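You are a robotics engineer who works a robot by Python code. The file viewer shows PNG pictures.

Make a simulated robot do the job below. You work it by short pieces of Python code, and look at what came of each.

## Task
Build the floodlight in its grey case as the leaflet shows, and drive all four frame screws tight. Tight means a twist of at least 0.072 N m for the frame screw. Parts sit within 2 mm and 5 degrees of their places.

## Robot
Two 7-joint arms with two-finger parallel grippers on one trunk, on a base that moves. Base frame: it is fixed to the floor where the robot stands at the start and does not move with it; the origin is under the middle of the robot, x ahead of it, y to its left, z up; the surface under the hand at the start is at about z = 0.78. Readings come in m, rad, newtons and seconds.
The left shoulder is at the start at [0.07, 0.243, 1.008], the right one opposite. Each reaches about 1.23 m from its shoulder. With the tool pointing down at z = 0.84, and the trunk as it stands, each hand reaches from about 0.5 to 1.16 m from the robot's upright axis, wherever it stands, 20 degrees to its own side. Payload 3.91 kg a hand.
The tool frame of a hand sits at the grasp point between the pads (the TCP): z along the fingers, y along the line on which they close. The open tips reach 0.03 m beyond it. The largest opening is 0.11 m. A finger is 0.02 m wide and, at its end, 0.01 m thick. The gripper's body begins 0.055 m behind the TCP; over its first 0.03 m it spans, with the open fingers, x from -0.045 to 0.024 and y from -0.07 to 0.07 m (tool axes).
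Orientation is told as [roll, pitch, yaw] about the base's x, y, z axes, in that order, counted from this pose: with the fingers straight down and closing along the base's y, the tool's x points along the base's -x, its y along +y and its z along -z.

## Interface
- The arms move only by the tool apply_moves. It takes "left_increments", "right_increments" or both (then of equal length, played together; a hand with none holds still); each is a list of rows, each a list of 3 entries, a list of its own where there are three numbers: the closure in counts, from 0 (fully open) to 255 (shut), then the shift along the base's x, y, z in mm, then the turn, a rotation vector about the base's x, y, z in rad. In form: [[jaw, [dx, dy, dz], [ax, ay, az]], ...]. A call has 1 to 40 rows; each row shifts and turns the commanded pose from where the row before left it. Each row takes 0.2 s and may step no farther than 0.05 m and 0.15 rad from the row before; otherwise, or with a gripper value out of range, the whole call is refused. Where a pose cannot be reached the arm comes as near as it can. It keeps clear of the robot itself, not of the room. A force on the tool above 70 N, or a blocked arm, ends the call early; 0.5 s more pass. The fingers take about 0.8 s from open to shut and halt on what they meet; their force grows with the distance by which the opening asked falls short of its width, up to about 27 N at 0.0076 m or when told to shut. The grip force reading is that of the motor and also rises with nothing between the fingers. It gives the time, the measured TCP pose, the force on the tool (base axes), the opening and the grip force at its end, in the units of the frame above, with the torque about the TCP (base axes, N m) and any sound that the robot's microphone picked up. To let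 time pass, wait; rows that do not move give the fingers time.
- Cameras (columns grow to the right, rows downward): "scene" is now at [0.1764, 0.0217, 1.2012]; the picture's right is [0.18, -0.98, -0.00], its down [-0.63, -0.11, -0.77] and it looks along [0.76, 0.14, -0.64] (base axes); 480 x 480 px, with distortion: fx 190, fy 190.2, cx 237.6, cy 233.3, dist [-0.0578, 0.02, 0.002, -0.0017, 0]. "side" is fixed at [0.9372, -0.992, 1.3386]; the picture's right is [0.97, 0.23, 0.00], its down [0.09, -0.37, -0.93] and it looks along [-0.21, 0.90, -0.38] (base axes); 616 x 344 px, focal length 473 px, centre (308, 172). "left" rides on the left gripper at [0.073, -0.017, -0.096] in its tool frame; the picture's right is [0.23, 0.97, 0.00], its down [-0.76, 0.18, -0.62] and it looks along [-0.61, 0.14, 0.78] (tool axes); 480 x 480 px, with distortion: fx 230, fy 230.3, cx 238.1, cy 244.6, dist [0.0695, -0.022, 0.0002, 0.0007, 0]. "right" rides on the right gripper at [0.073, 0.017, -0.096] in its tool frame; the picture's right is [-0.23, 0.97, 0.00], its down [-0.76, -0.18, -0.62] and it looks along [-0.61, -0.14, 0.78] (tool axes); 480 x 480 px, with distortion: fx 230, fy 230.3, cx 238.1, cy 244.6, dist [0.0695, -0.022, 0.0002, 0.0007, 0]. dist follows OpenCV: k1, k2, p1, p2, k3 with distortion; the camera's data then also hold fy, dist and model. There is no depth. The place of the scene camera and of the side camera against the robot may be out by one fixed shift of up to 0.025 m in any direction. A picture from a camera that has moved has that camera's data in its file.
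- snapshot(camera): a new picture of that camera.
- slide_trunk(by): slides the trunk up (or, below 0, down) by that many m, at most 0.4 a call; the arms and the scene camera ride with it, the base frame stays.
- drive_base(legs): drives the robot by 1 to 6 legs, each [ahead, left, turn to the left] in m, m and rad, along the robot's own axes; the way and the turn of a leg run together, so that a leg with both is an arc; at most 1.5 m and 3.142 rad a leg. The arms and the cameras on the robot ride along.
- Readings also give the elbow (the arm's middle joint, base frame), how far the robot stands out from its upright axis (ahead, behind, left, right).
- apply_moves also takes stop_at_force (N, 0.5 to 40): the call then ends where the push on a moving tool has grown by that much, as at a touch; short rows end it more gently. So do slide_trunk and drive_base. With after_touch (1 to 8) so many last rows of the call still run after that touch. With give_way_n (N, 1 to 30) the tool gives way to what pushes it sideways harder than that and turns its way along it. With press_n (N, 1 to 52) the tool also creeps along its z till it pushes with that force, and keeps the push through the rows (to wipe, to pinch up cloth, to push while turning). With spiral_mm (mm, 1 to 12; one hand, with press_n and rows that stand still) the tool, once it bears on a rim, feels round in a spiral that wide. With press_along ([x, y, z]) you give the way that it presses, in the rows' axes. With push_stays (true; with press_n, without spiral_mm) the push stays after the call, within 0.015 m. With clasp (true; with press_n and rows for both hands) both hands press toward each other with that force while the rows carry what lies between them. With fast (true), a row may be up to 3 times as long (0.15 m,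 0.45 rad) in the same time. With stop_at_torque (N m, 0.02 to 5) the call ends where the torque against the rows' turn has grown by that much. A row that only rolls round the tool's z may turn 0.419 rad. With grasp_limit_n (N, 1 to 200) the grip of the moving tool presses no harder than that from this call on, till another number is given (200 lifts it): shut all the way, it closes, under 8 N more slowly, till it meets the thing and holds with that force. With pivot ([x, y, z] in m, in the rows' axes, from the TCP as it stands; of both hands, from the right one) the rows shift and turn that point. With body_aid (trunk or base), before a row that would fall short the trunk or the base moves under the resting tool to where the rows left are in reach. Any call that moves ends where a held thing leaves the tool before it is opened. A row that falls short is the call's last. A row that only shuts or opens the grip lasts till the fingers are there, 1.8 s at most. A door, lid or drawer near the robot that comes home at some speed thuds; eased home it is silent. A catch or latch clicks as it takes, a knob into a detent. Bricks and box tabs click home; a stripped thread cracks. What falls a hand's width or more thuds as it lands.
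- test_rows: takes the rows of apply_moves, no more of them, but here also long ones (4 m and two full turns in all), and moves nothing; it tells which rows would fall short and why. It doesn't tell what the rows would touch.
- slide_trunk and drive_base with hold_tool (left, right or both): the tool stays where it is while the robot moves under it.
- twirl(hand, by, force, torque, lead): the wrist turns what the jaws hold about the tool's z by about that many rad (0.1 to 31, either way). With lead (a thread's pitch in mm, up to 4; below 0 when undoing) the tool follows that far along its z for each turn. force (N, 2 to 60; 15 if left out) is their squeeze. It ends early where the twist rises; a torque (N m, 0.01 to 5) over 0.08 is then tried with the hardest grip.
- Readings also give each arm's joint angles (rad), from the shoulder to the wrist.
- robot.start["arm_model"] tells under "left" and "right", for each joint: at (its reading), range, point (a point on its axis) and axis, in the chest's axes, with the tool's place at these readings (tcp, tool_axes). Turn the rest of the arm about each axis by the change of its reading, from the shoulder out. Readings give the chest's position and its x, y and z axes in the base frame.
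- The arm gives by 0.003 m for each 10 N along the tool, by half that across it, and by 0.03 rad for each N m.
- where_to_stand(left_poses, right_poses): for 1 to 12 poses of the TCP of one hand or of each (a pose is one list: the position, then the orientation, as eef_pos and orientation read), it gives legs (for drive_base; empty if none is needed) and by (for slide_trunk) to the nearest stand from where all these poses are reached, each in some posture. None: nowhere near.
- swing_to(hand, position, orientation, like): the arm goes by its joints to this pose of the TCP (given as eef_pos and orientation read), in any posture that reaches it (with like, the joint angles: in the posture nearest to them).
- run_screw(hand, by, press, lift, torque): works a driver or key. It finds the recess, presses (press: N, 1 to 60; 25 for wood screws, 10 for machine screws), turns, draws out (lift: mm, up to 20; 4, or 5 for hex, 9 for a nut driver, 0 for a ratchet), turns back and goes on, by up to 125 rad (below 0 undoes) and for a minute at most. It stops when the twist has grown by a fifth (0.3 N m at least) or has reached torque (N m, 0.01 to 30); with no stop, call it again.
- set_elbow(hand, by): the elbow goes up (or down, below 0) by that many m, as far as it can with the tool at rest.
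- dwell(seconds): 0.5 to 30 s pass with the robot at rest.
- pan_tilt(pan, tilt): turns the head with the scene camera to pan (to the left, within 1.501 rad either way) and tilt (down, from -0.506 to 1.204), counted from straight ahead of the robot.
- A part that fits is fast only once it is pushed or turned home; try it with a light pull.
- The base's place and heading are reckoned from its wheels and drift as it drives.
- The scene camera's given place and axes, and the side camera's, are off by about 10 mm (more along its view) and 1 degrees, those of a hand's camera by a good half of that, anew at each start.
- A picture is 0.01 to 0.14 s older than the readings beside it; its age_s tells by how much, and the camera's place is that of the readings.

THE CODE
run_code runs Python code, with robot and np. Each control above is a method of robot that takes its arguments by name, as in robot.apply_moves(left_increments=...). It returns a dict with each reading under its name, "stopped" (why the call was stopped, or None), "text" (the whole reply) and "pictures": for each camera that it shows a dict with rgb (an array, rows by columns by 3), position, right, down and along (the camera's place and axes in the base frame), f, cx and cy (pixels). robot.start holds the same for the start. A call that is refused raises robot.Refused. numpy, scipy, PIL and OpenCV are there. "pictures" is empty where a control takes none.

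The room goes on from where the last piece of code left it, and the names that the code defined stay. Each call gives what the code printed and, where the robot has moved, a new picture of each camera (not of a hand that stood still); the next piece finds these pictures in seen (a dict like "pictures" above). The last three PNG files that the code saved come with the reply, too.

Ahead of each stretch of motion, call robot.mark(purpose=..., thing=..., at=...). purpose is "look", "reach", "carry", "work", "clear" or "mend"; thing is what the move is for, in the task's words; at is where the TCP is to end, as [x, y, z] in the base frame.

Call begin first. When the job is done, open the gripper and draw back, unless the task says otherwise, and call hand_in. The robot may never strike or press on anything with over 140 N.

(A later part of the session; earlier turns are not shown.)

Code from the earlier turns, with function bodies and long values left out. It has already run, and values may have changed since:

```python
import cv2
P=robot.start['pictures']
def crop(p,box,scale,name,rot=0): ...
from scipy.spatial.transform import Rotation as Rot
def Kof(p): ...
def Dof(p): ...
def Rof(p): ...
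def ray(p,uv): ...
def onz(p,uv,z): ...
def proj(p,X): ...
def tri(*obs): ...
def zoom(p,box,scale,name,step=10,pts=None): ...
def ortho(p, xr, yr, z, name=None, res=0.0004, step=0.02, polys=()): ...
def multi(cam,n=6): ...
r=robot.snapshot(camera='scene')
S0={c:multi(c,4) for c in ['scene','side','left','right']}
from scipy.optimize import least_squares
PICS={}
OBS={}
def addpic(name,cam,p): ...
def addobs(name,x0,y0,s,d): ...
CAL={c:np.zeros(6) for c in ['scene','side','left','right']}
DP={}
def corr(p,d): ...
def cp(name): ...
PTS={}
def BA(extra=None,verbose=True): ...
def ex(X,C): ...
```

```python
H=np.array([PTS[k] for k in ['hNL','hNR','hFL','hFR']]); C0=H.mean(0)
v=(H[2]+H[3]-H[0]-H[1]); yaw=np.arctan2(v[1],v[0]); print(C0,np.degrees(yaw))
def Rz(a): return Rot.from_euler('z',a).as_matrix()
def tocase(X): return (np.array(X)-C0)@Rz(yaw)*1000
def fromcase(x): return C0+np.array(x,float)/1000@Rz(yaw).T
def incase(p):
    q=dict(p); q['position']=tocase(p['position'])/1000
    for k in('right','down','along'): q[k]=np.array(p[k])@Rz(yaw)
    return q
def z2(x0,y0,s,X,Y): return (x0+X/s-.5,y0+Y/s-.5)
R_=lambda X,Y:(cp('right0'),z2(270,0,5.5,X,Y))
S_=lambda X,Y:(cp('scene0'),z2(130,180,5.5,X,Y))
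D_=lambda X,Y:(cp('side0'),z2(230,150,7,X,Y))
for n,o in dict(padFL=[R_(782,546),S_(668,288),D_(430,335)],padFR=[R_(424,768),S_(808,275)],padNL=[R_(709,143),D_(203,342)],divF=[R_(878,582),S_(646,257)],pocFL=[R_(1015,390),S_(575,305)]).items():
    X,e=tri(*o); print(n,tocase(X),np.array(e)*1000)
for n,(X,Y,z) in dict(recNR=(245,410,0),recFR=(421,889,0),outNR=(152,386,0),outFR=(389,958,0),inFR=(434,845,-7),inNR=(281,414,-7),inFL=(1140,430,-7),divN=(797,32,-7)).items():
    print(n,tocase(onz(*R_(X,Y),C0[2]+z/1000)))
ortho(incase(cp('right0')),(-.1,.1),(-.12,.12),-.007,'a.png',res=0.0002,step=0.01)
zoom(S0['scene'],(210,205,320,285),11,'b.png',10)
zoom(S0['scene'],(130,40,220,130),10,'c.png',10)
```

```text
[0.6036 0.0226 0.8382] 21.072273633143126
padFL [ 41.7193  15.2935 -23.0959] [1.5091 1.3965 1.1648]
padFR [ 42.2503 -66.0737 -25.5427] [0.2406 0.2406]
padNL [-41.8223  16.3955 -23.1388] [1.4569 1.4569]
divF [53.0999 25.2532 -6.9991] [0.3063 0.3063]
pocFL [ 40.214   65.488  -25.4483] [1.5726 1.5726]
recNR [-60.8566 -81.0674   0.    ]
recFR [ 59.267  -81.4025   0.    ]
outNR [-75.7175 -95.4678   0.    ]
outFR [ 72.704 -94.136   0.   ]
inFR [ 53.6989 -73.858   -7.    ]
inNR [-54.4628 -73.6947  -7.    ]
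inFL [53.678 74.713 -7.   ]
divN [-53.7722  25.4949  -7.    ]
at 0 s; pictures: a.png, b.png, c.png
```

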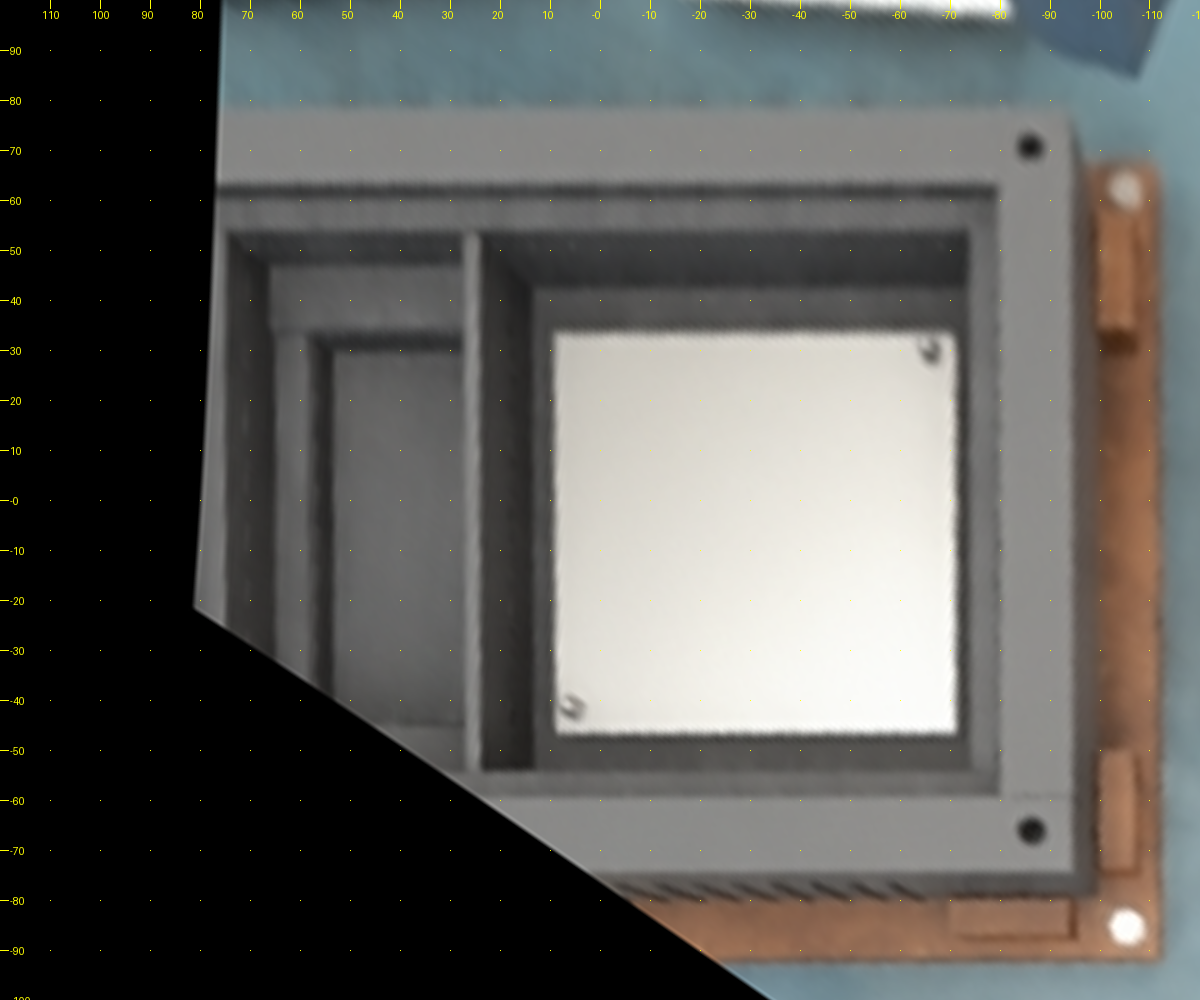

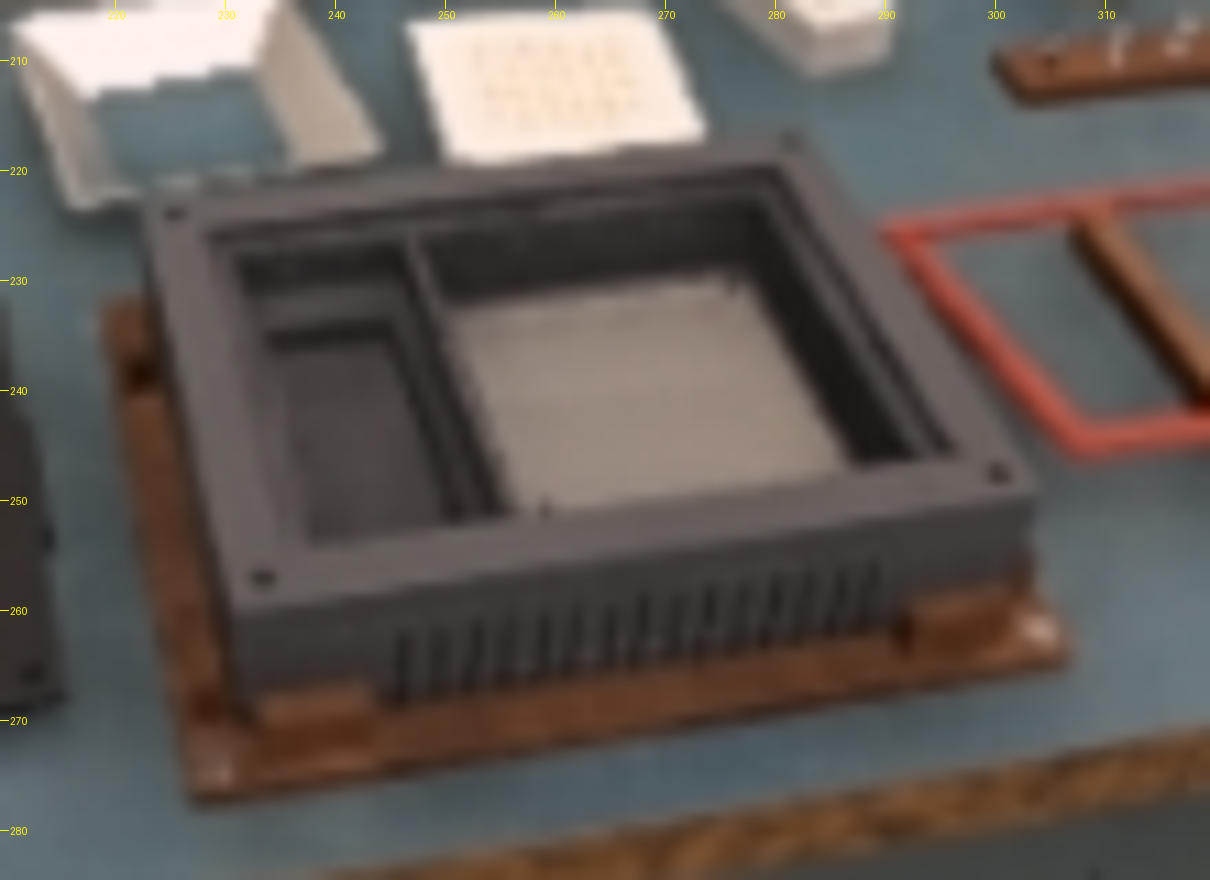

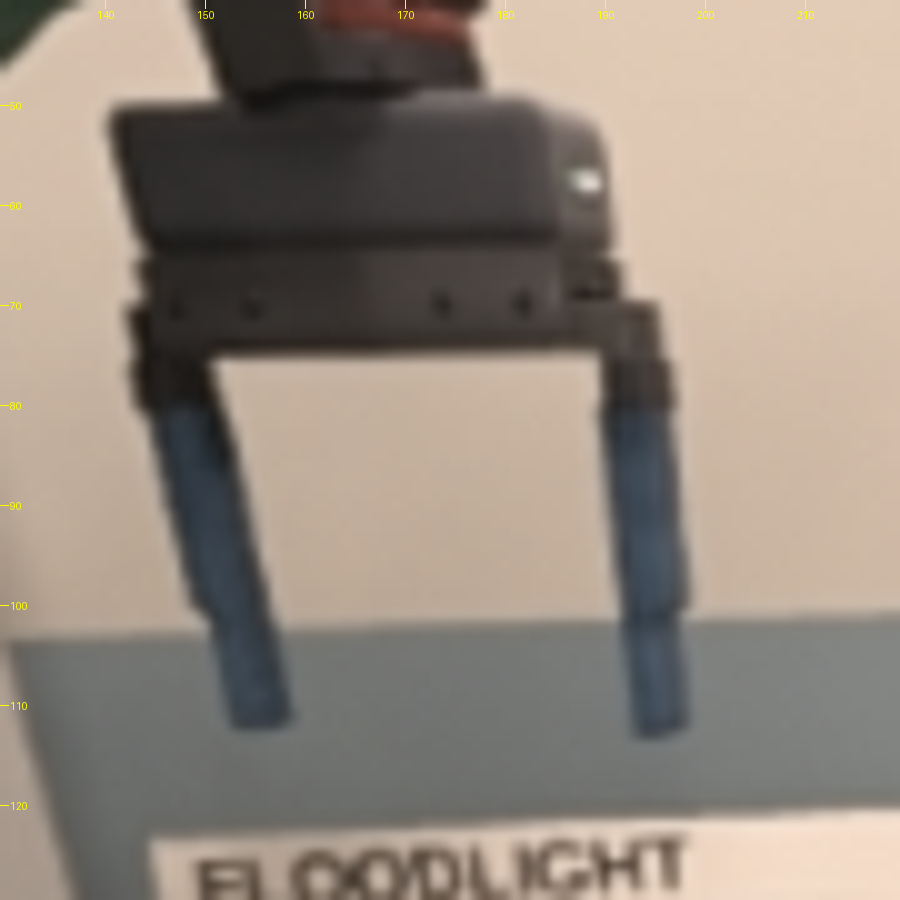

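```python
R0=np.diag([-1.,1,-1])
def Rtool(o): return Rot.from_euler('xyz',o).as_matrix()@R0
def eul(R): return Rot.from_matrix(R@R0).as_euler('xyz')
ST=dict(robot.start)
def pose(h,s=None):
    s=s or ST; return np.array(s[h+'_eef_pos']),Rtool(s[h+'_orientation'])
def inframe(p,t,R):
    q=dict(p); q['position']=(np.array(p['position'])-t)@R
    for k in('right','down','along'): q[k]=np.array(p[k])@R
    return q
for h,n in(('left','a.png'),('right','b.png')):
    t,R=pose(h); q=inframe(S0[h],t,R); print(h,q['position'],q['right'],q['down'],q['along'])
    M=np.array([[0,0,1.],[0,-1,0],[1,0,0]]).T
    ortho(inframe(q,np.zeros(3),M),(-.06,.045),(-.09,.09),0.01,n,res=0.00015,step=0.01)
def Y(a): return [0,0,np.radians(a)]
print(robot.where_to_stand(right_poses=[[.851,-.04,.83]+Y(-56.7),list(fromcase([0,50,10]))+Y(-69)])['text'])
print(robot.where_to_stand(right_poses=[[.851,-.04,.83]+Y(123.3),list(fromcase([0,50,10]))+Y(111)])['text'])
print(robot.where_to_stand(left_poses=[[.77,.035,.83]+Y(-73),list(fromcase([0,-25,5]))+Y(-69)])['text'])
for h,tg,a in(('right',[.851,-.04,.83],123.3),('right',[.851,-.04,.83],-56.7),('left',[.77,.035,.83],-73)):
    t,R=pose(h); c=fromcase([0,50,10])
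    r=robot.test_rows(**{h+'_increments':[[0,list((np.array(tg)-t)*1000),[0,0,np.radians(a)]],[0,[0,0,80],[0,0,0]],[0,list((c-tg)*1000-[0,0,80]),[0,0,-.2]]]}); print(r)
```

```text
left [ 0.0735 -0.0162 -0.0953] [ 0.2267  0.9739 -0.0022] [-0.7612  0.1758 -0.6241] [-0.6075  0.1432  0.7813]
right [ 0.0716  0.0146 -0.0979] [-0.2295  0.9733 -0.0011] [-0.7614 -0.1802 -0.6229] [-0.6063 -0.1421  0.7824]
legs: []
by: 0.0
legs: []
by: 0.0
legs: []
by: 0.0
{'stopped': None, 'text': 'right hand would fall short: row 1, 2, 3 (row 1: joint 7 at its end (1 is at the shoulder); short by 0.184 m and 1.1 rad; another posture of the arm reaches the last pose; with body_aid the robot looks for a place from which the rows are in reach)', 'right hand would fall short': 'row 1, 2, 3 (row 1: joint 7 at its end (1 is at the shoulder); short by 0.184 m and 1.1 rad; another posture of the arm reaches the last pose; with body_aid the robot looks for a place from which the rows are in reach)', 'pictures': {}}
{'stopped': None, 'text': 'every row is in reach', 'every row is in reach': '', 'pictures': {}}
{'stopped': None, 'text': 'every row is in reach', 'every row is in reach': '', 'pictures': {}}
at 0 s; pictures: scene, side, a.png, b.png
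```

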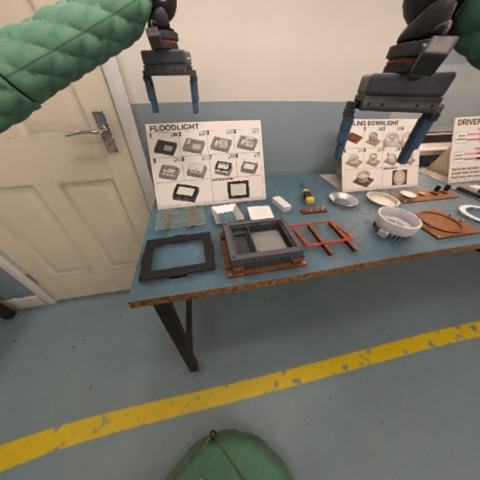

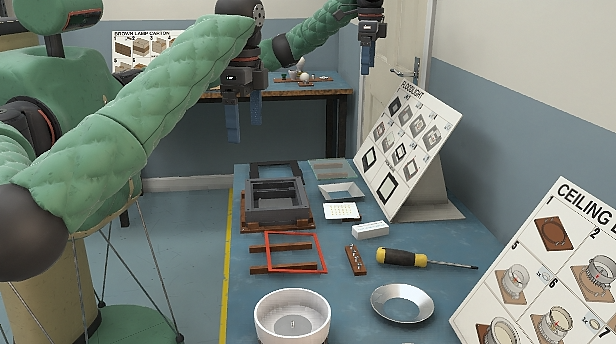

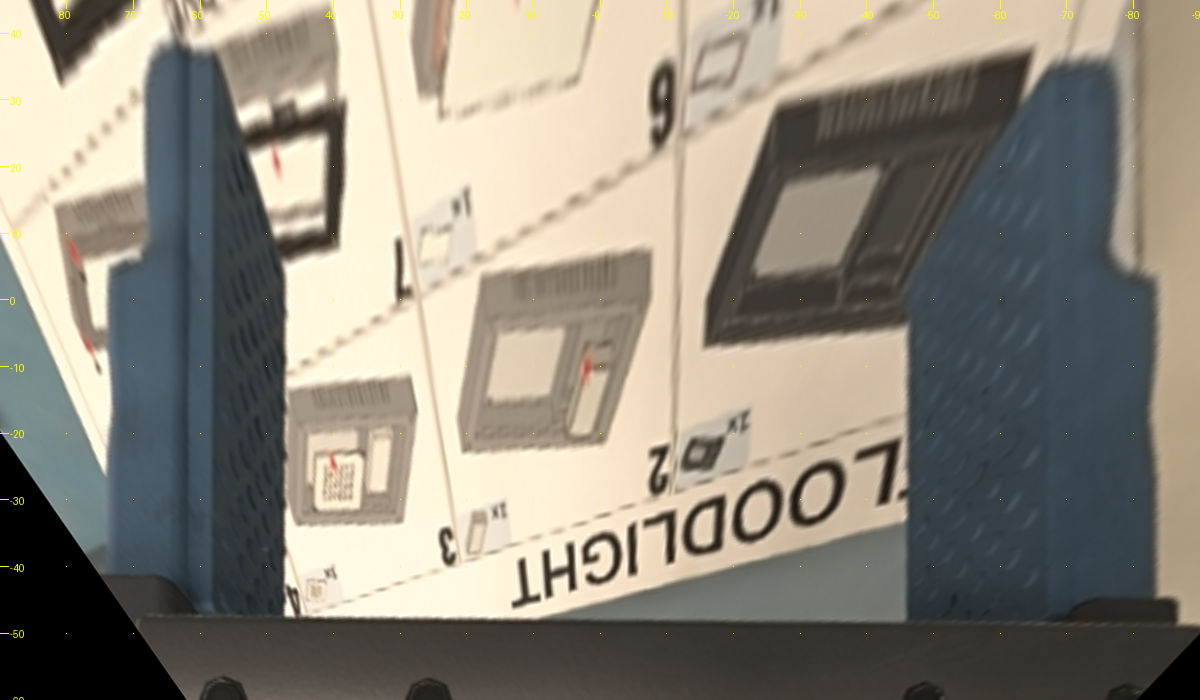

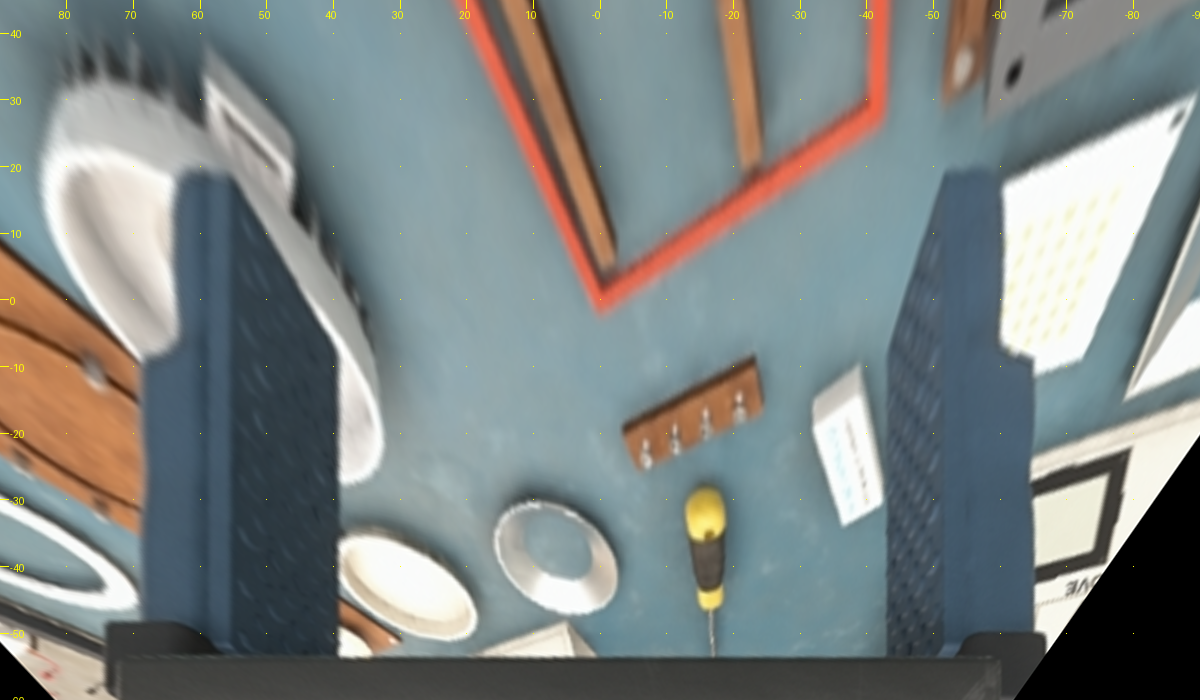

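```python
M=np.array([[0,0,1.],[0,-1,0],[1,0,0]]).T
NOM={h:inframe(S0[h],*pose(h)) for h in('left','right')}
FO=[]
for h,L in dict(left=[((215,54),(285,262),(214,590),(286,600)),((1048,63),(908,290),(1047,600),(908,610))],right=[((232,173),(337,347),(230,630),(340,640)),((946,171),(887,355),(945,630),(887,640))]).items():
    for sy,pts in zip((-1,1),L):
        for (sx,tip),(c,r) in zip(((1,1),(-1,1),(1,0),(-1,0)),pts):
            X=M@np.array([.045-r*.00015,.09-c*.00015,.01]); FO.append((h,sx,sy,tip,proj(NOM[h],X)[0]))
def fres(C,w=.010,zt=.030,hy=.055):
    r=[]; Q={h:corr(NOM[h],C[h]) for h in NOM}
    for h,sx,sy,tip,uv in FO:
        if tip: r+=list(proj(Q[h],[sx*w,sy*hy,zt])[0]-uv)
        else:
            o,d=ray(Q[h],uv); n=np.cross(d,[0,0,1]); n/=np.linalg.norm(n); p=np.array([sx*w,sy*hy,-.04])
            r.append((p-o)@n/np.linalg.norm(p-o)*260)
    return np.array(r)
s=least_squares(lambda x:np.r_[fres(dict(left=x[:6],right=x[6:12]),x[12])/0.6,x[:12]/np.array(([.005]*3+[.01]*3)*2)],np.r_[np.zeros(12),.01],x_scale=.001)
print(s.x*1000, s.fun[:24]*.6); print(np.sqrt(np.diag(np.linalg.inv(s.jac.T@s.jac)))*1000)
FW=s.x[12]
BA(lambda X,C:np.r_[ex(X,C),fres(C,FW)/0.8])
```

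```text
[-4.6226  0.0086 12.0352  0.0394  1.4174 -9.2139  1.6799 -5.948   4.7662 -0.0602  1.1855 -2.2087  9.4472] [ 1.105  -0.683  -0.7096  1.6518  0.2206 -0.5986  0.5379  0.1994 -0.3664 -1.1444  0.0041 -0.2953  0.1058 -0.3624  0.1537  0.5245  0.3092 -0.5604
 -0.0998  0.4188  0.0008 -0.4963 -0.1513  0.298 ]
[0.6299 0.5366 0.356  4.0041 4.6247 2.2867 0.6839 0.6288 0.3894 4.4511 4.7902 2.5077 0.0998]
left0 rms 0.16 [] [ 0.  -0.1  0.   0.2  0.2  0.2]
right0 rms 0.15 [] [-0.   0.1 -0.1 -0.3  0.   0.2]
scene0 rms 0.28 [('glFR', [-0.6, -1.0])] [ 0.  0.  0. -0.  0.  0.]
side0 rms 0.21 [] [ 0.  0. -0. -0. -0. -0.]
scene [12.8  6.5 43.9 -8.   8.2  3.5] +- [3.3 3.  2.  4.5 5.1 3. ]
side [ 7.2 17.6 -4.3 -2.6 -7.7 -3.9] +- [4.  4.  4.9 3.2 3.4 3.6]
left [-4.7  0.3 12.   3.2  2.5 -5.9] +- [0.5 0.6 0.5 4.1 3.5 2.4]
right [ 1.6 -6.4  4.7 -4.   1.9 -0.5] +- [0.5 0.6 0.5 3.6 3.4 2.3]
bFL [801.5  83.9 793.9] [1.6 1.  2.2]
bFR [825.4   5.5 793.8] [1.7 1.2 2.2]
bNL [722.6  59.3 793.9] [1.4 1.1 2.2]
bhFR [820.2   8.1 793.9] [1.7 1.2 2.2]
dFL [880.6  -6.3 798.7] [1.9 1.2 2.2]
dFR [897.6 -31.5 798.6] [1.9 1.2 2.2]
dNL [814.8 -49.5 798.4] [1.8 1.6 2.2]
dNR [831.7 -76.  798.5] [1.8 1.6 2.2]
fFL [574.  357.5 786.8] [1.8 2.4 2.6]
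gFL [735.3 -70.8 779.5] [1.4 1.  2.3]
gFR [ 793.3 -218.1  779.9] [1.7 1.5 2.3]
gNL [ 625.4 -114.7  795.5] [1.1 0.9 2.4]
gNR [ 684.4 -261.4  795. ] [1.4 1.5 2.3]
glFL [720.1 394.8 794.6] [1.6 1.6 2.4]
glFR [784.9 250.  794.6] [1.6 1.1 2.3]
glNL [611.8 347.7 794.7] [1.8 2.2 2.3]
glNR [677.  204.2 794.7] [1.6 1.7 2.3]
hFL [640.2 126.5 828.2] [1.4 1.5 2.1]
hFR [702.3 -36.4 828.2] [1.3 0.8 2.1]
hNL [515.4  78.3 828.1] [1.3 1.5 2.1]
hNR [577.5 -84.7 828.3] [1.  0.8 2.1]
jFR [720.5 -44.  785. ] [1.4 1.  2.3]
jNR [ 569.7 -102.6  785. ] [1.1 0.9 2.3]
rFL [777.8 215.9 792.9] [1.5 1.  2.2]
rFR [821.  130.2 792.9] [1.6 1.  2.2]
rNL [684.4 170.1 792.7] [1.6 1.6 2.2]
rNR [727.   82.  792.8] [1.4 1.  2.1]
s1 [ 826.7 -128.7  795.9] [1.8 1.3 2.2]
s2 [ 835.2 -151.6  795.7] [1.8 1.3 2.2]
s3 [ 844.2 -173.8  795.6] [1.9 1.4 2.2]
s4 [ 853.2 -197.2  795.6] [1.9 1.5 2.2]
at 0 s; pictures: none, as the robot has not moved
```

```python
CMD={h:list(pose(h)) for h in('left','right')}; JAW={'left':0,'right':0}
def cnt(w): return float(np.clip(255*(1-w/110.),0,255))
def RY(a): return Rz(np.radians(a))@R0
def plan(h,wps,n=None,vmax=42.,wmax=.135,blend=.02,ease=True):
    P=[CMD[h][0]]+[np.array(w[0],float) for w in wps]; Rs=[CMD[h][1]]
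    for w in wps: Rs.append(w[1] if w[1] is not None else Rs[-1])
    L=[max(np.linalg.norm(P[i+1]-P[i])*1000/vmax,Rot.from_matrix(Rs[i+1]@Rs[i].T).magnitude()/wmax,1e-6) for i in range(len(wps))]
    S=np.r_[0,np.cumsum(L)]; T=S[-1]
    def prof(n):
        w=np.ones(n)
        if ease and n>=3: w[0]=w[-1]=.5
        if ease and n>=6: w[0]=w[-1]=.35; w[1]=w[-2]=.75
        return w/w.sum()
    m=1
    while prof(m).max()*T>1: m+=1
    n=max(n or 0,m); ss=np.cumsum(prof(n))*T; out=[]
    def at(s):
        i=int(np.clip(np.searchsorted(S,s)-1,0,len(L)-1)); f=np.clip((s-S[i])/L[i],0,1)
        return P[i]+f*(P[i+1]-P[i]),Rot.from_rotvec(f*Rot.from_matrix(Rs[i+1]@Rs[i].T).as_rotvec()).as_matrix()@Rs[i]
    for s in ss:
        b=max(0,min(blend*1000/vmax,s,T-s)); out.append((np.mean([at(s+e)[0] for e in np.linspace(-b,b,7)],0),at(s)[1]))
    return out
def torows(h,path,jaw=None):
    p,R=CMD[h]; rows=[]; j0=JAW[h]; j1=j0 if jaw is None else jaw
    for i,(q,Q) in enumerate(path):
        rows.append([float(j1),((q-p)*1000).tolist(),Rot.from_matrix(Q@R.T).as_rotvec().tolist()]); p,R=q,Q
    return rows
def show(r,hs):
    print('t',r.get('time'),'stopped:',r['stopped'],{k:v for k,v in r.items() if k not in robot.start and k!='pictures'})
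    for h in hs:
        print(h,r[h+'_eef_pos'],np.round(np.degrees(r[h+'_orientation']),2),'err',np.round((np.array(r[h+'_eef_pos'])-CMD[h][0])*1000,1),np.round(np.degrees(Rot.from_matrix(pose(h,r)[1]@CMD[h][1].T).as_rotvec()),2),'F',r[h+'_ft_force'],'T',r[h+'_ft_torque'],'w',r[h+'_width'],'g',r[h+'_grasp_force'],'q',r[h+'_joint angles'])
    print('base',r['robot x, y, heading'],'chest',r['chest position'])
def go(left=None,right=None,jl=None,jr=None,n=None,vmax=42.,wmax=.135,blend=.02,test=False,tail=0,ease=True,**kw):
    W={h:w for h,w in(('left',left),('right',right)) if w is not None}; J=dict(left=jl,right=jr)
    n=max(len(plan(h,w,n,vmax,wmax,blend,ease)) for h,w in W.items())
    paths={h:plan(h,w,n,vmax,wmax,blend,ease) for h,w in W.items()}
    for h in paths: paths[h]+= [paths[h][-1]]*tail
    args={h+'_increments':torows(h,paths[h],J[h]) for h in W}
    t=robot.test_rows(**args)['text']
    if test or 'every row' not in t: print(n,'rows:',t)
    if test: return
    if 'every row' not in t: raise Exception('not in reach')
    r=robot.apply_moves(**args,**kw); ST.update(r)
    for h in W:
        if J[h] is not None: JAW[h]=J[h]
        CMD[h]=list(paths[h][-1]) if not r['stopped'] else list(pose(h))
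    show(r,W); return r
def grip(h,j,**kw):
    r=robot.apply_moves(**{h+'_increments':[[float(j),[0,0,0],[0,0,0]]]},**kw); ST.update(r); JAW[h]=j; show(r,[h]); return r
TP={}
def shot(cam,name):
    p=multi(cam,3); addpic(name,cam,p); TP[name]={h:pose(h) for h in('left','right')}; return p
D=np.array([PTS[k] for k in['dNL','dNR','dFL','dFR']]); dc=D.mean(0); v=D[2]+D[3]-D[0]-D[1]; dy=np.degrees(np.arctan2(v[1],v[0])); print(dc,dy)
tg=[dc[0],dc[1],.89]
robot.mark(purpose='reach',thing='LED driver box',at=[float(x) for x in tg])
r=go(right=[([dc[0]-.02,dc[1]-.015,.95],RY(dy-84)),(tg,RY(dy-90))],jr=cnt(100))
print(r['text'])
shot('right','r1');shot('scene','s1');shot('side','d1')
zoom(PICS['r1'][1],(0,0,480,340),2.8,'a.png',20)
```

```text
[ 0.8562 -0.0408  0.7985] 33.66665064996302
t 3.5 stopped: None {"right joints allow a turn about the tool's z of": [4.189, -1.745]}
right [0.8549, -0.0415, 0.8931] [ -0.11  -0.11 -56.21] err [-1.3 -0.7  3.1] [-0.16  0.03  0.13] F [0.1, -0.8, 0.4] T [0.0, 0.0, 0.01] w 0.1002 g 0.0 q [1.679, 0.476, -1.571, 1.529, -1.485, 1.62, -1.105]
base [0.002, -0.0016, -0.0] chest [0.0107, 0.004, 1.0086]
time: 3.5
left_eef_pos: [0.7935, 0.2984, 1.1227]
left_orientation: [-0.001, 0.002, 0.001]
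left_ft_force: [0.4, -0.1, -0.3]
left_ft_torque: [-0.03, 0.01, 0.0]
left_width: 0.11
left_grasp_force: 0.1
left_joint angles: [1.773, 0.808, -1.26, 1.602, 1.733, -2.014, 0.852]
left_elbow: [0.4564, 0.609, 1.1007]
right_eef_pos: [0.8549, -0.0415, 0.8931]
right_orientation: [-0.002, -0.002, -0.981]
right_ft_force: [0.1, -0.8, 0.4]
right_ft_torque: [0.0, 0.0, 0.01]
right_width: 0.1002
right_grasp_force: 0.0
right_joint angles: [1.679, 0.476, -1.571, 1.529, -1.485, 1.62, -1.105]
right_elbow: [0.5679, -0.4582, 1.0627]
right joints allow a turn about the tool's z of: [4.189, -1.745]
trunk travel left (down, up): [-0.453, 0.487]
robot x, y, heading: [0.002, -0.0016, -0.0]
stands out: [0.914, 0.27, 0.705, 0.537]
chest position: [0.0107, 0.004, 1.0086]
chest axes: [[0.9999, 0.0, -0.0109], [0.0, 1.0, -0.0016], [0.0109, 0.0016, 0.9999]]
head pan, tilt: [0.182, 0.684]
at 3 s; pictures: scene, right, side, a.png
```

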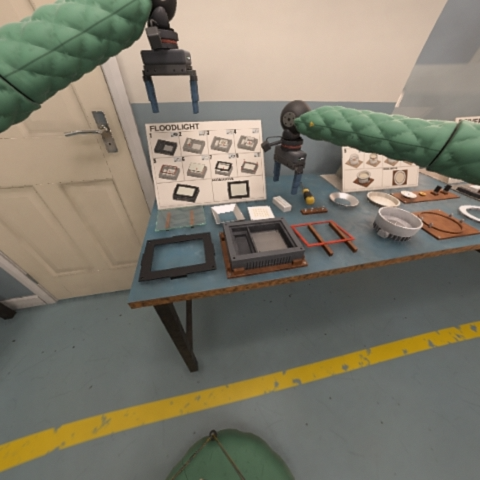

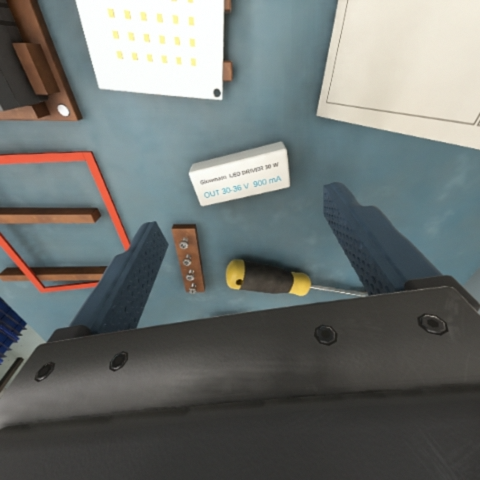

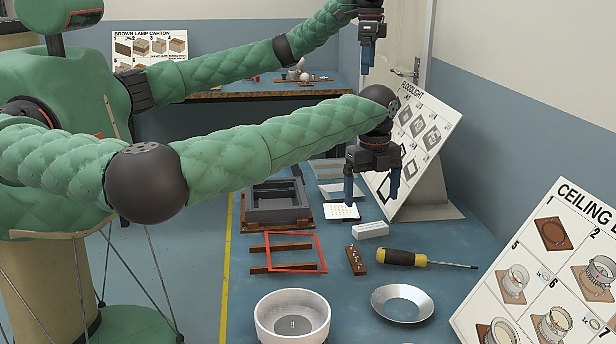

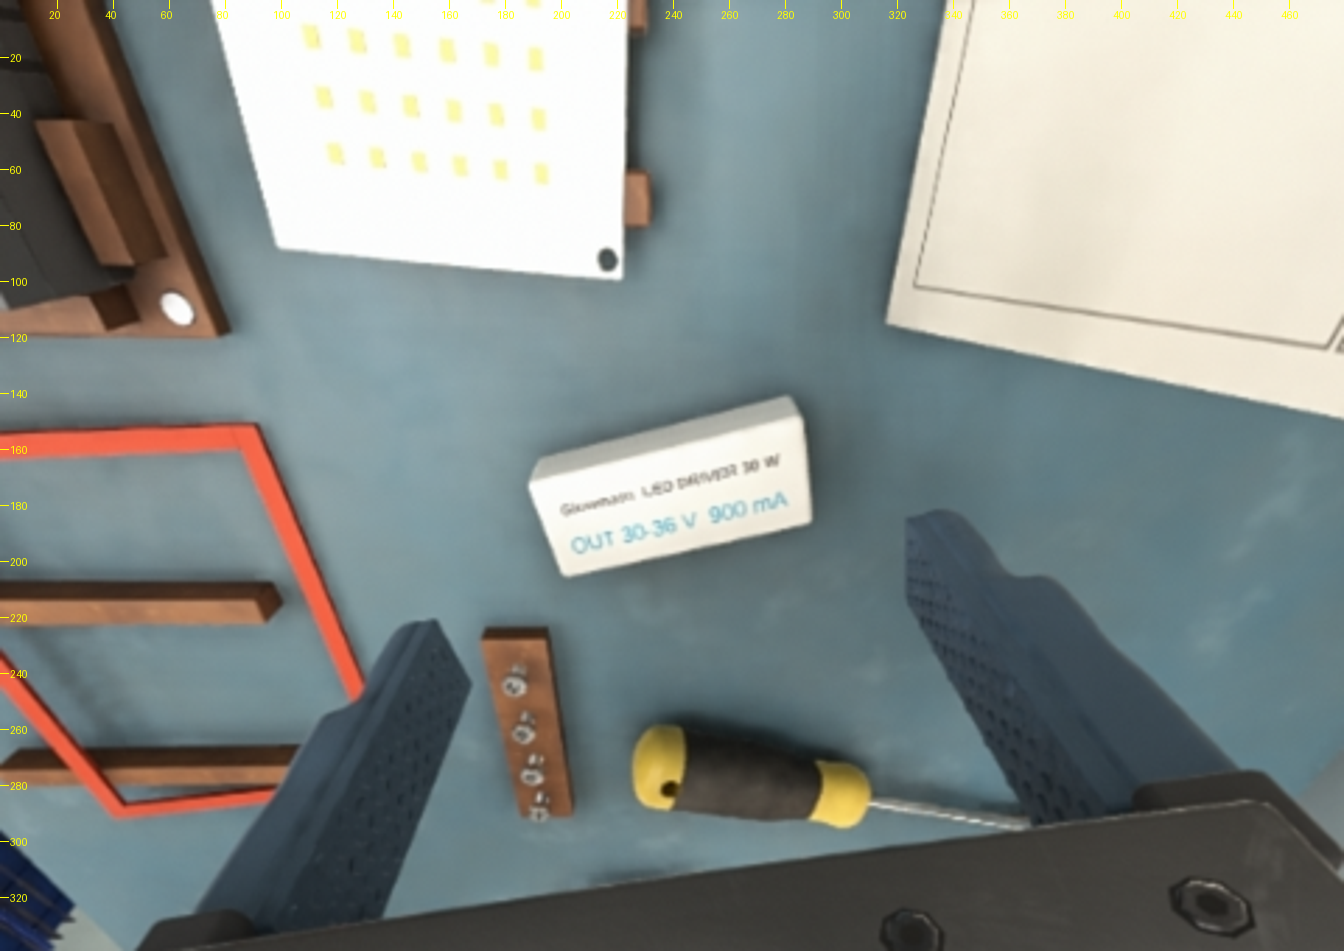

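```python
print(r['pictures'].keys())
for p in list(r['pictures'].values())+[PICS['r1'][1],seen['right'],PICS['s1'][1]]:
    q=inframe(p,*pose('right')); print(p['position'],q['position'],q['right'],q['down'],q['along'])
p=robot.snapshot(camera='left')['pictures']['left'];q=inframe(p,*pose('left')); print(p['position'],q['position'],q['right'],q['down'],q['along'])
addobs('r1',0,0,2.8,dict(jFR=(177,308),bNR=(277,247),bFR=(622.5,279),bhFR=(607.5,260),gFL=(258,423),gFR=(118,818),dNL=(528,483),dFL=(802,418),dFR=(812,523),dNR=(563,577),s1=(515,686),s2=(524,734),s3=(532,776),s4=(539,814),lfR=(886,323)))
addobs('left0',0,0,3.5,dict(lfR=(223,466)));addobs('scene0',130,180,5.5,dict(lfR=(749,105)))
BA(lambda X,C:np.r_[ex(X,C),fres(C,FW)/0.8])
```

```text
dict_keys([])
[0.8282 0.0291 0.9868] [ 0.0733  0.0169 -0.0939] [-0.227   0.9739 -0.0006] [-0.7622 -0.178  -0.6224] [-0.6062 -0.1408  0.7827]
[0.8282 0.0291 0.9868] [ 0.0733  0.0169 -0.0939] [-0.227   0.9739 -0.0006] [-0.7622 -0.178  -0.6224] [-0.6062 -0.1408  0.7827]
[0.1779 0.0231 1.2019] [ 0.4296 -0.5273 -0.3086] [-0.9181 -0.3963  0.003 ] [ 0.2556 -0.5864  0.7687] [-0.3028  0.7065  0.6397]
[0.7211 0.2813 1.2188] [ 0.0726 -0.0171 -0.0959] [0.226  0.9741 0.001 ] [-0.7615  0.1773 -0.6234] [-0.6074  0.1401  0.7818]
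left0 rms 0.19 [] [ 0.1 -0.   0.  -0.   0.4  0.4]
r1 rms 0.18 [] [-0.1  0.1 -0.  -0.1  0.2 -0.7]
right0 rms 3.70 [('gFR', [0.4, -22.2])] [ 0.   0.   0.  -0.3 -0.4  0.6]
scene0 rms 0.47 [('gFR', [2.7, -0.4]), ('glFR', [-0.4, -1.0])] [ 0.   0.   0.  -0.   0.1  0. ]
side0 rms 5.94 [('gFR', [-34.4, -32.8]), ('s1', [0.3, 1.0])] [ 0.  0. -0. -0. -0.  0.]
scene [  7.9   6.1  40.6 -11.2  14.8   1.5] +- [3.1 2.6 1.9 4.  4.4 2.9]
side [ 10.1  16.1 -12.3  -5.1  -9.2   0.3] +- [3.1 3.3 2.7 2.9 2.9 3.2]
left [-4.8 -0.1 12.2  0.2  3.9 -4.7] +- [0.4 0.4 0.4 2.8 2.4 2. ]
right [ 1.8 -6.3  4.8 -3.4  0.4 -2.3] +- [0.3 0.4 0.4 2.4 1.8 2.2]
bFL [802.7  84.2 791. ] [0.6 0.6 1. ]
bFR [826.7   5.3 791. ] [0.5 0.5 1. ]
bNL [723.5  59.9 791. ] [0.7 0.8 1. ]
bNR [748.6 -19.  790.8] [0.6 0.5 1. ]
bhFR [822.    7.6 791. ] [0.5 0.5 1. ]
dFL [882.   -6.5 796.1] [0.6 0.5 1. ]
dFR [899.3 -32.  796. ] [0.6 0.5 1. ]
dNL [816.5 -50.5 796. ] [0.5 0.6 1. ]
dNR [833.7 -76.7 796. ] [0.5 0.6 1. ]
fFL [573.6 360.3 783.7] [1.5 2.1 1.9]
gFL [736.7 -71.  776.4] [0.6 0.6 0.9]
gFR [ 718.2 -199.6  831.5] [0.8 0.8 0.9]
gNL [ 625.4 -115.3  793.9] [0.7 0.7 1.2]
gNR [ 684.6 -263.   793.6] [0.8 0.8 1.2]
glFL [720.9 396.7 791.6] [1.2 1.  1.4]
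glFR [786.2 250.9 791.6] [0.9 0.7 1.4]
glNL [611.8 350.4 791.7] [1.5 1.8 1.4]
glNR [677.4 206.  791.6] [1.2 1.4 1.4]
hFL [640.4 127.9 826.3] [1.1 1.4 1. ]
hFR [702.8 -36.5 826.3] [0.7 0.7 1. ]
hNL [514.5  79.9 826.3] [1.1 1.5 1. ]
hNR [577.5 -85.  826.5] [0.6 0.7 1. ]
jFR [721.4 -44.5 782.9] [0.6 0.6 0.9]
jNR [ 569.5 -103.1  783. ] [0.7 0.8 0.9]
lfR [895.8  19.1 780.2] [0.7 0.5 1.4]
rFL [779.  216.7 790.2] [0.8 0.7 1. ]
rFR [822.3 130.7 790.2] [0.7 0.6 1. ]
rNL [684.9 171.5 790. ] [1.2 1.4 1. ]
rNR [727.8  82.4 790.2] [0.6 0.6 1. ]
s1 [ 828.9 -129.2  792.7] [0.5 0.7 0.9]
s2 [ 837.4 -152.   792.6] [0.6 0.7 0.9]
s3 [ 846.1 -174.4  792.5] [0.6 0.7 0.9]
s4 [ 854.8 -197.5  792.4] [0.6 0.8 0.9]
at 3 s; pictures: none, as the robot has not moved
```

```python
OBS[('r1','gNR')]=OBS.pop(('r1','gFR')); PTS.pop('gFR')
l1=multi('left',3)
def flow(a,b,mask):
    g0=cv2.cvtColor(a['rgb'],cv2.COLOR_RGB2GRAY);g1=cv2.cvtColor(b['rgb'],cv2.COLOR_RGB2GRAY)
    m=np.zeros_like(g0);m[mask[1]:mask[3],mask[0]:mask[2]]=1
    g1=np.clip(g1*(g0[m>0].mean()/g1[m>0].mean()),0,255).astype('u1')
    p0=cv2.goodFeaturesToTrack(g0,100,.02,5,mask=m);p1,st,_=cv2.calcOpticalFlowPyrLK(g0,g1,p0,None)
    return np.median((p1-p0)[:,0],0)
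print(flow(S0['left'],l1,(0,0,330,170)), proj(l1,PTS['rFL'])-proj(S0['left'],PTS['rFL']))
print(flow(S0['scene'],PICS['s1'][1],(130,200,370,300)), proj(PICS['s1'][1],PTS['hNL'])-proj(S0['scene'],PTS['hNL']))
for a,b in((S0['left'],l1),(S0['scene'],PICS['s1'][1])): print(Rof(a)-Rof(b))
BA(lambda X,C:np.r_[ex(X,C),fres(C,FW)/0.8])
```

```text
[-0.5439  0.3706] [[ 0.4301 -0.3045]]
[0.2922 0.2465] [[0.2923 0.3991]]
[[-0.0007 -0.0003  0.0001]
 [-0.0002 -0.0015  0.0031]
 [ 0.0032  0.0007  0.0005]]
[[ 0.      0.0009  0.0008]
 [ 0.      0.0009  0.0007]
 [-0.0009 -0.0009  0.0011]]
left0 rms 0.18 [] [ 0.1 -0.   0.1  0.1  0.3  0.3]
r1 rms 0.10 [] [-0.   0.1 -0.1 -0.5 -0.2 -0.2]
right0 rms 0.15 [] [-0.  -0.   0.   0.2  0.   0.1]
scene0 rms 0.29 [('glFR', [-0.6, -1.0])] [ 0.  0.  0. -0.  0.  0.]
side0 rms 0.24 [] [ 0.  0. -0. -0. -0. -0.]
scene [11.4  9.1 43.4 -6.9 10.1  3.8] +- [2.9 2.5 1.8 3.9 4.2 2.9]
side [ 10.2  22.1 -10.   -1.   -9.6  -2.9] +- [3.  3.1 2.7 2.8 2.8 3. ]
left [-4.9 -0.  12.2  1.   4.8 -5.4] +- [0.4 0.4 0.4 2.8 2.4 2. ]
right [ 2.1 -6.4  4.8 -4.2 -1.8 -2.1] +- [0.3 0.4 0.4 2.3 1.8 2.1]
bFL [802.7  83.8 790.6] [0.6 0.6 1. ]
bFR [826.7   5.1 790.5] [0.5 0.5 1. ]
bNL [723.6  59.5 790.5] [0.7 0.8 1. ]
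bNR [748.4 -19.  790.3] [0.6 0.5 1. ]
bhFR [822.    7.4 790.6] [0.5 0.5 1. ]
dFL [882.2  -6.8 795.5] [0.6 0.5 1. ]
dFR [899.5 -32.4 795.5] [0.6 0.5 1. ]
dNL [816.4 -50.9 795.4] [0.5 0.5 1. ]
dNR [833.6 -77.1 795.4] [0.5 0.6 1. ]
fFL [573.7 358.4 784.4] [1.5 2.  1.8]
gFL [736.4 -71.2 776. ] [0.6 0.6 0.9]
gFR [ 795.  -219.9  776.5] [0.8 0.9 1.2]
gNL [ 625.8 -115.4  792.2] [0.7 0.7 1.2]
gNR [ 685.8 -263.5  791.2] [0.7 0.8 1. ]
glFL [720.6 396.4 792. ] [1.1 1.  1.4]
glFR [785.9 250.8 791.9] [0.9 0.7 1.4]
glNL [611.8 348.9 792.1] [1.5 1.8 1.4]
glNR [677.4 204.8 792. ] [1.2 1.4 1.4]
hFL [640.5 127.1 825.3] [1.1 1.3 1. ]
hFR [703.1 -36.7 825.2] [0.7 0.7 1. ]
hNL [515.   78.9 825.2] [1.1 1.4 1. ]
hNR [577.6 -85.1 825.4] [0.6 0.7 1. ]
jFR [721.  -44.7 782.2] [0.6 0.6 0.9]
jNR [ 569.6 -103.3  782.1] [0.7 0.8 0.9]
lfR [896.   18.8 779.6] [0.7 0.5 1.4]
rFL [778.8 216.5 789.9] [0.8 0.7 1. ]
rFR [822.4 130.3 789.9] [0.7 0.6 1. ]
rNL [684.9 170.7 789.7] [1.2 1.4 1. ]
rNR [727.8  82.  789.8] [0.6 0.6 1. ]
s1 [ 828.8 -129.8  792.4] [0.5 0.6 0.9]
s2 [ 837.3 -152.7  792.2] [0.6 0.7 0.9]
s3 [ 846.  -175.2  792.2] [0.6 0.7 0.9]
s4 [ 854.7 -198.4  792. ] [0.6 0.8 0.9]
at 3 s; pictures: none, as the robot has not moved
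```

```python
import inspect
for h,s in(('left',-1),('right',1)):
    NOM[h].update(position=np.array([.073,.017*s,-.096]),right=np.array([-.2275*s,.9738,0]),down=np.array([-.762,-.178*s,-.6226]),along=np.array([-.6064,-.1416*s,.7825]))
def BA(extra=None,verbose=True,showp=None):
    cntk={}
    for (n,k) in OBS: cntk[k]=cntk.get(k,0)+1
    names=sorted(k for k in cntk if cntk[k]>=2)
    pn=sorted({n for (n,k) in OBS if k in names})
    for k in names:
        if k not in PTS: PTS[k]=tri(*[(cp(n),uv) for (n,b),uv in OBS.items() if b==k])[0]
    cams=list(CAL)
    x0=np.concatenate([CAL[c] for c in cams]+[DP.get(n,np.zeros(6)) for n in pn]+[PTS[k] for k in names])
    per={n:[k for (a,k) in OBS if a==n and k in names] for n in pn}
    def un(x):
        C={c:x[6*i:6*i+6] for i,c in enumerate(cams)}; o=24
        D={n:x[o+6*i:o+6*i+6] for i,n in enumerate(pn)}; o+=6*len(pn)
        return C,D,{k:x[o+3*i:o+3*i+3] for i,k in enumerate(names)}
    def f(x,rep=False):
        C,D,X=un(x); r=[]
        for n in pn:
            c,p=PICS[n]; e=proj(corr(p,C[c]+D[n]),[X[k] for k in per[n]])-np.array([OBS[(n,k)] for k in per[n]])
            if rep: print(n,'rms %.2f'%np.sqrt((e**2).mean()),[(k,np.round(ee,1).tolist()) for k,ee in zip(per[n],e) if np.hypot(*ee)>0.9],np.round(D[n]*1000,1))
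            r.append(e.ravel()/0.3)
        for c in cams: r.append(C[c]/np.array(([.02]*3+[.015]*3) if c in('scene','side') else [.006]*3+[.008]*3))
        for n in pn: r.append(D[n]/np.array([.0007]*3+[.002]*3))
        if extra: r.append(np.array(extra(X,C),float))
        return np.concatenate(r)
    s=least_squares(f,x0,loss='soft_l1',f_scale=2,x_scale=0.001)
    C,D,X=un(s.x); CAL.update(C);DP.update(D);PTS.update(X)
    if verbose:
        f(s.x,True)
        cov=np.linalg.pinv(s.jac.T@s.jac); sd=np.sqrt(np.diag(cov)); Cs,_,Xs=un(sd)
        for c in cams: print(c,np.round(C[c]*1000,1),'+-',np.round(Cs[c]*1000,1))
        for k in names:
            if showp is None or k.startswith(showp): print(k,np.round(X[k]*1000,1),np.round(Xs[k]*1000,1))
EX=lambda X,C:np.r_[ex(X,C),fres(C,FW)/0.7]
BA(EX,showp=('d','h','g'))
def tcp_of(p,h):
    m=corr(NOM[h],CAL[h]); R=Rof(p)@Rof(m).T; return np.array(p['position'])-R@m['position'],R
t,R=tcp_of(cp('r1'),'right'); print(t,np.degrees(eul(R)),(t-CMD['right'][0])*1000)
D=np.array([PTS[k] for k in['dNL','dNR','dFL','dFR']]); dc=D.mean(0); v=D[2]+D[3]-D[0]-D[1]; dy=np.degrees(np.arctan2(v[1],v[0])); print(dc,dy,np.linalg.norm(v)/2,np.linalg.norm(D[0]+D[2]-D[1]-D[3])/2)
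tg=dc+[0,0,.021]-(t-CMD['right'][0])
robot.mark(purpose='reach',thing='LED driver box',at=tg.tolist())
go(right=[(tg,RY(dy-90))],vmax=22)
grip('right',255,grasp_limit_n=15)
shot('right','r2');zoom(PICS['r2'][1],(100,100,400,320),4,'a.png',20)
```

```text
left0 rms 0.17 [] [-0.5 -0.1  0.1  0.4 -0.9 -0.7]
r1 rms 0.09 [] [ 0.6 -0.1 -0.3 -1.5 -0.3 -0.4]
right0 rms 0.15 [] [-0.1 -0.4 -0.4  1.5  0.4 -0.4]
scene0 rms 0.30 [('glFR', [-0.7, -1.0])] [ 0.   0.   0.  -0.1  0.2  0.1]
side0 rms 0.24 [] [ 0.   0.  -0.   0.  -0.1 -0. ]
scene [13.4  7.5 42.  -7.4  9.6  4.5] +- [2.9 2.4 2.  4.  4.4 3.2]
side [  8.4  22.1 -10.4   0.   -8.6  -2.6] +- [3.2 3.  3.4 3.2 3.4 3.3]
left [-3.3 -0.3 12.2  1.1 -0.6 -6.9] +- [0.4 0.5 0.4 3.3 3.  2.2]
right [-0.2 -3.4  4.5 -1.8 -0.6 -0.7] +- [0.4 0.4 0.4 2.8 2.6 2.2]
dFL [881.4  -8.7 797.6] [0.9 0.7 1.2]
dFR [898.7 -34.3 797.5] [1.  0.7 1.2]
dNL [815.7 -52.7 797.4] [0.8 0.7 1.2]
dNR [832.9 -78.9 797.5] [0.8 0.8 1.2]
gFL [735.8 -72.9 778.1] [0.8 0.7 1.2]
gFR [ 794.2 -221.3  778.4] [1.  1.1 1.4]
gNL [ 625.4 -117.1  794.2] [0.8 0.9 1.4]
gNR [ 685.3 -264.9  793. ] [0.9 1.1 1.3]
glFL [720.8 393.7 794.2] [1.3 1.3 1.5]
glFR [785.5 249.  794.2] [1.1 0.9 1.5]
glNL [611.7 347.  794.4] [1.5 1.8 1.5]
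glNR [677.1 202.9 794.2] [1.2 1.4 1.5]
hFL [640.3 125.3 827.3] [1.1 1.3 1.2]
hFR [702.8 -38.5 827.3] [0.8 0.8 1.2]
hNL [514.9  77.1 827.3] [1.2 1.4 1.2]
hNR [577.4 -86.8 827.4] [0.8 0.8 1.2]
[ 0.8552 -0.0409  0.8912] [ -0.1217  -0.1815 -56.1734] [-0.9896 -0.0578  1.2227]
[ 0.8572 -0.0437  0.7975] 33.9628204887482 0.07931497383519022 0.031090003286056243
t 4.9 stopped: None {"right joints allow a turn about the tool's z of": [4.014, -1.745]}
right [0.8565, -0.0454, 0.8301] [  1.6   -0.46 -56.15] err [-1.6 -1.8 12.8] [ 0.51 -1.59 -0.11] F [-6.0, -2.7, 22.9] T [0.46, -0.94, 0.06] w 0.0988 g 0.0 q [1.63, 0.487, -1.616, 1.543, -1.543, 1.527, -1.107]
base [0.0019, -0.0016, -0.0] chest [0.0081, 0.0006, 1.0045]
t 10.0 stopped: None {'left_mean force': [-0.16, 0.08, 0.04], 'right_mean force': [-0.16, 0.84, 24.63], "right joints allow a turn about the tool's z of": [4.014, -1.745]}
right [0.8585, -0.0441, 0.8311] [  1.49  -0.46 -56.04] err [ 0.4 -0.5 13.8] [ 0.45 -1.49  0.01] F [0.8, 2.4, 26.1] T [0.17, -0.58, 0.0] w 0.0347 g 12.7 q [1.632, 0.483, -1.614, 1.536, -1.539, 1.532, -1.114]
base [0.002, -0.0016, -0.0] chest [0.0089, 0.0014, 1.005]
at 12 s; pictures: scene, right, side, a.png
```

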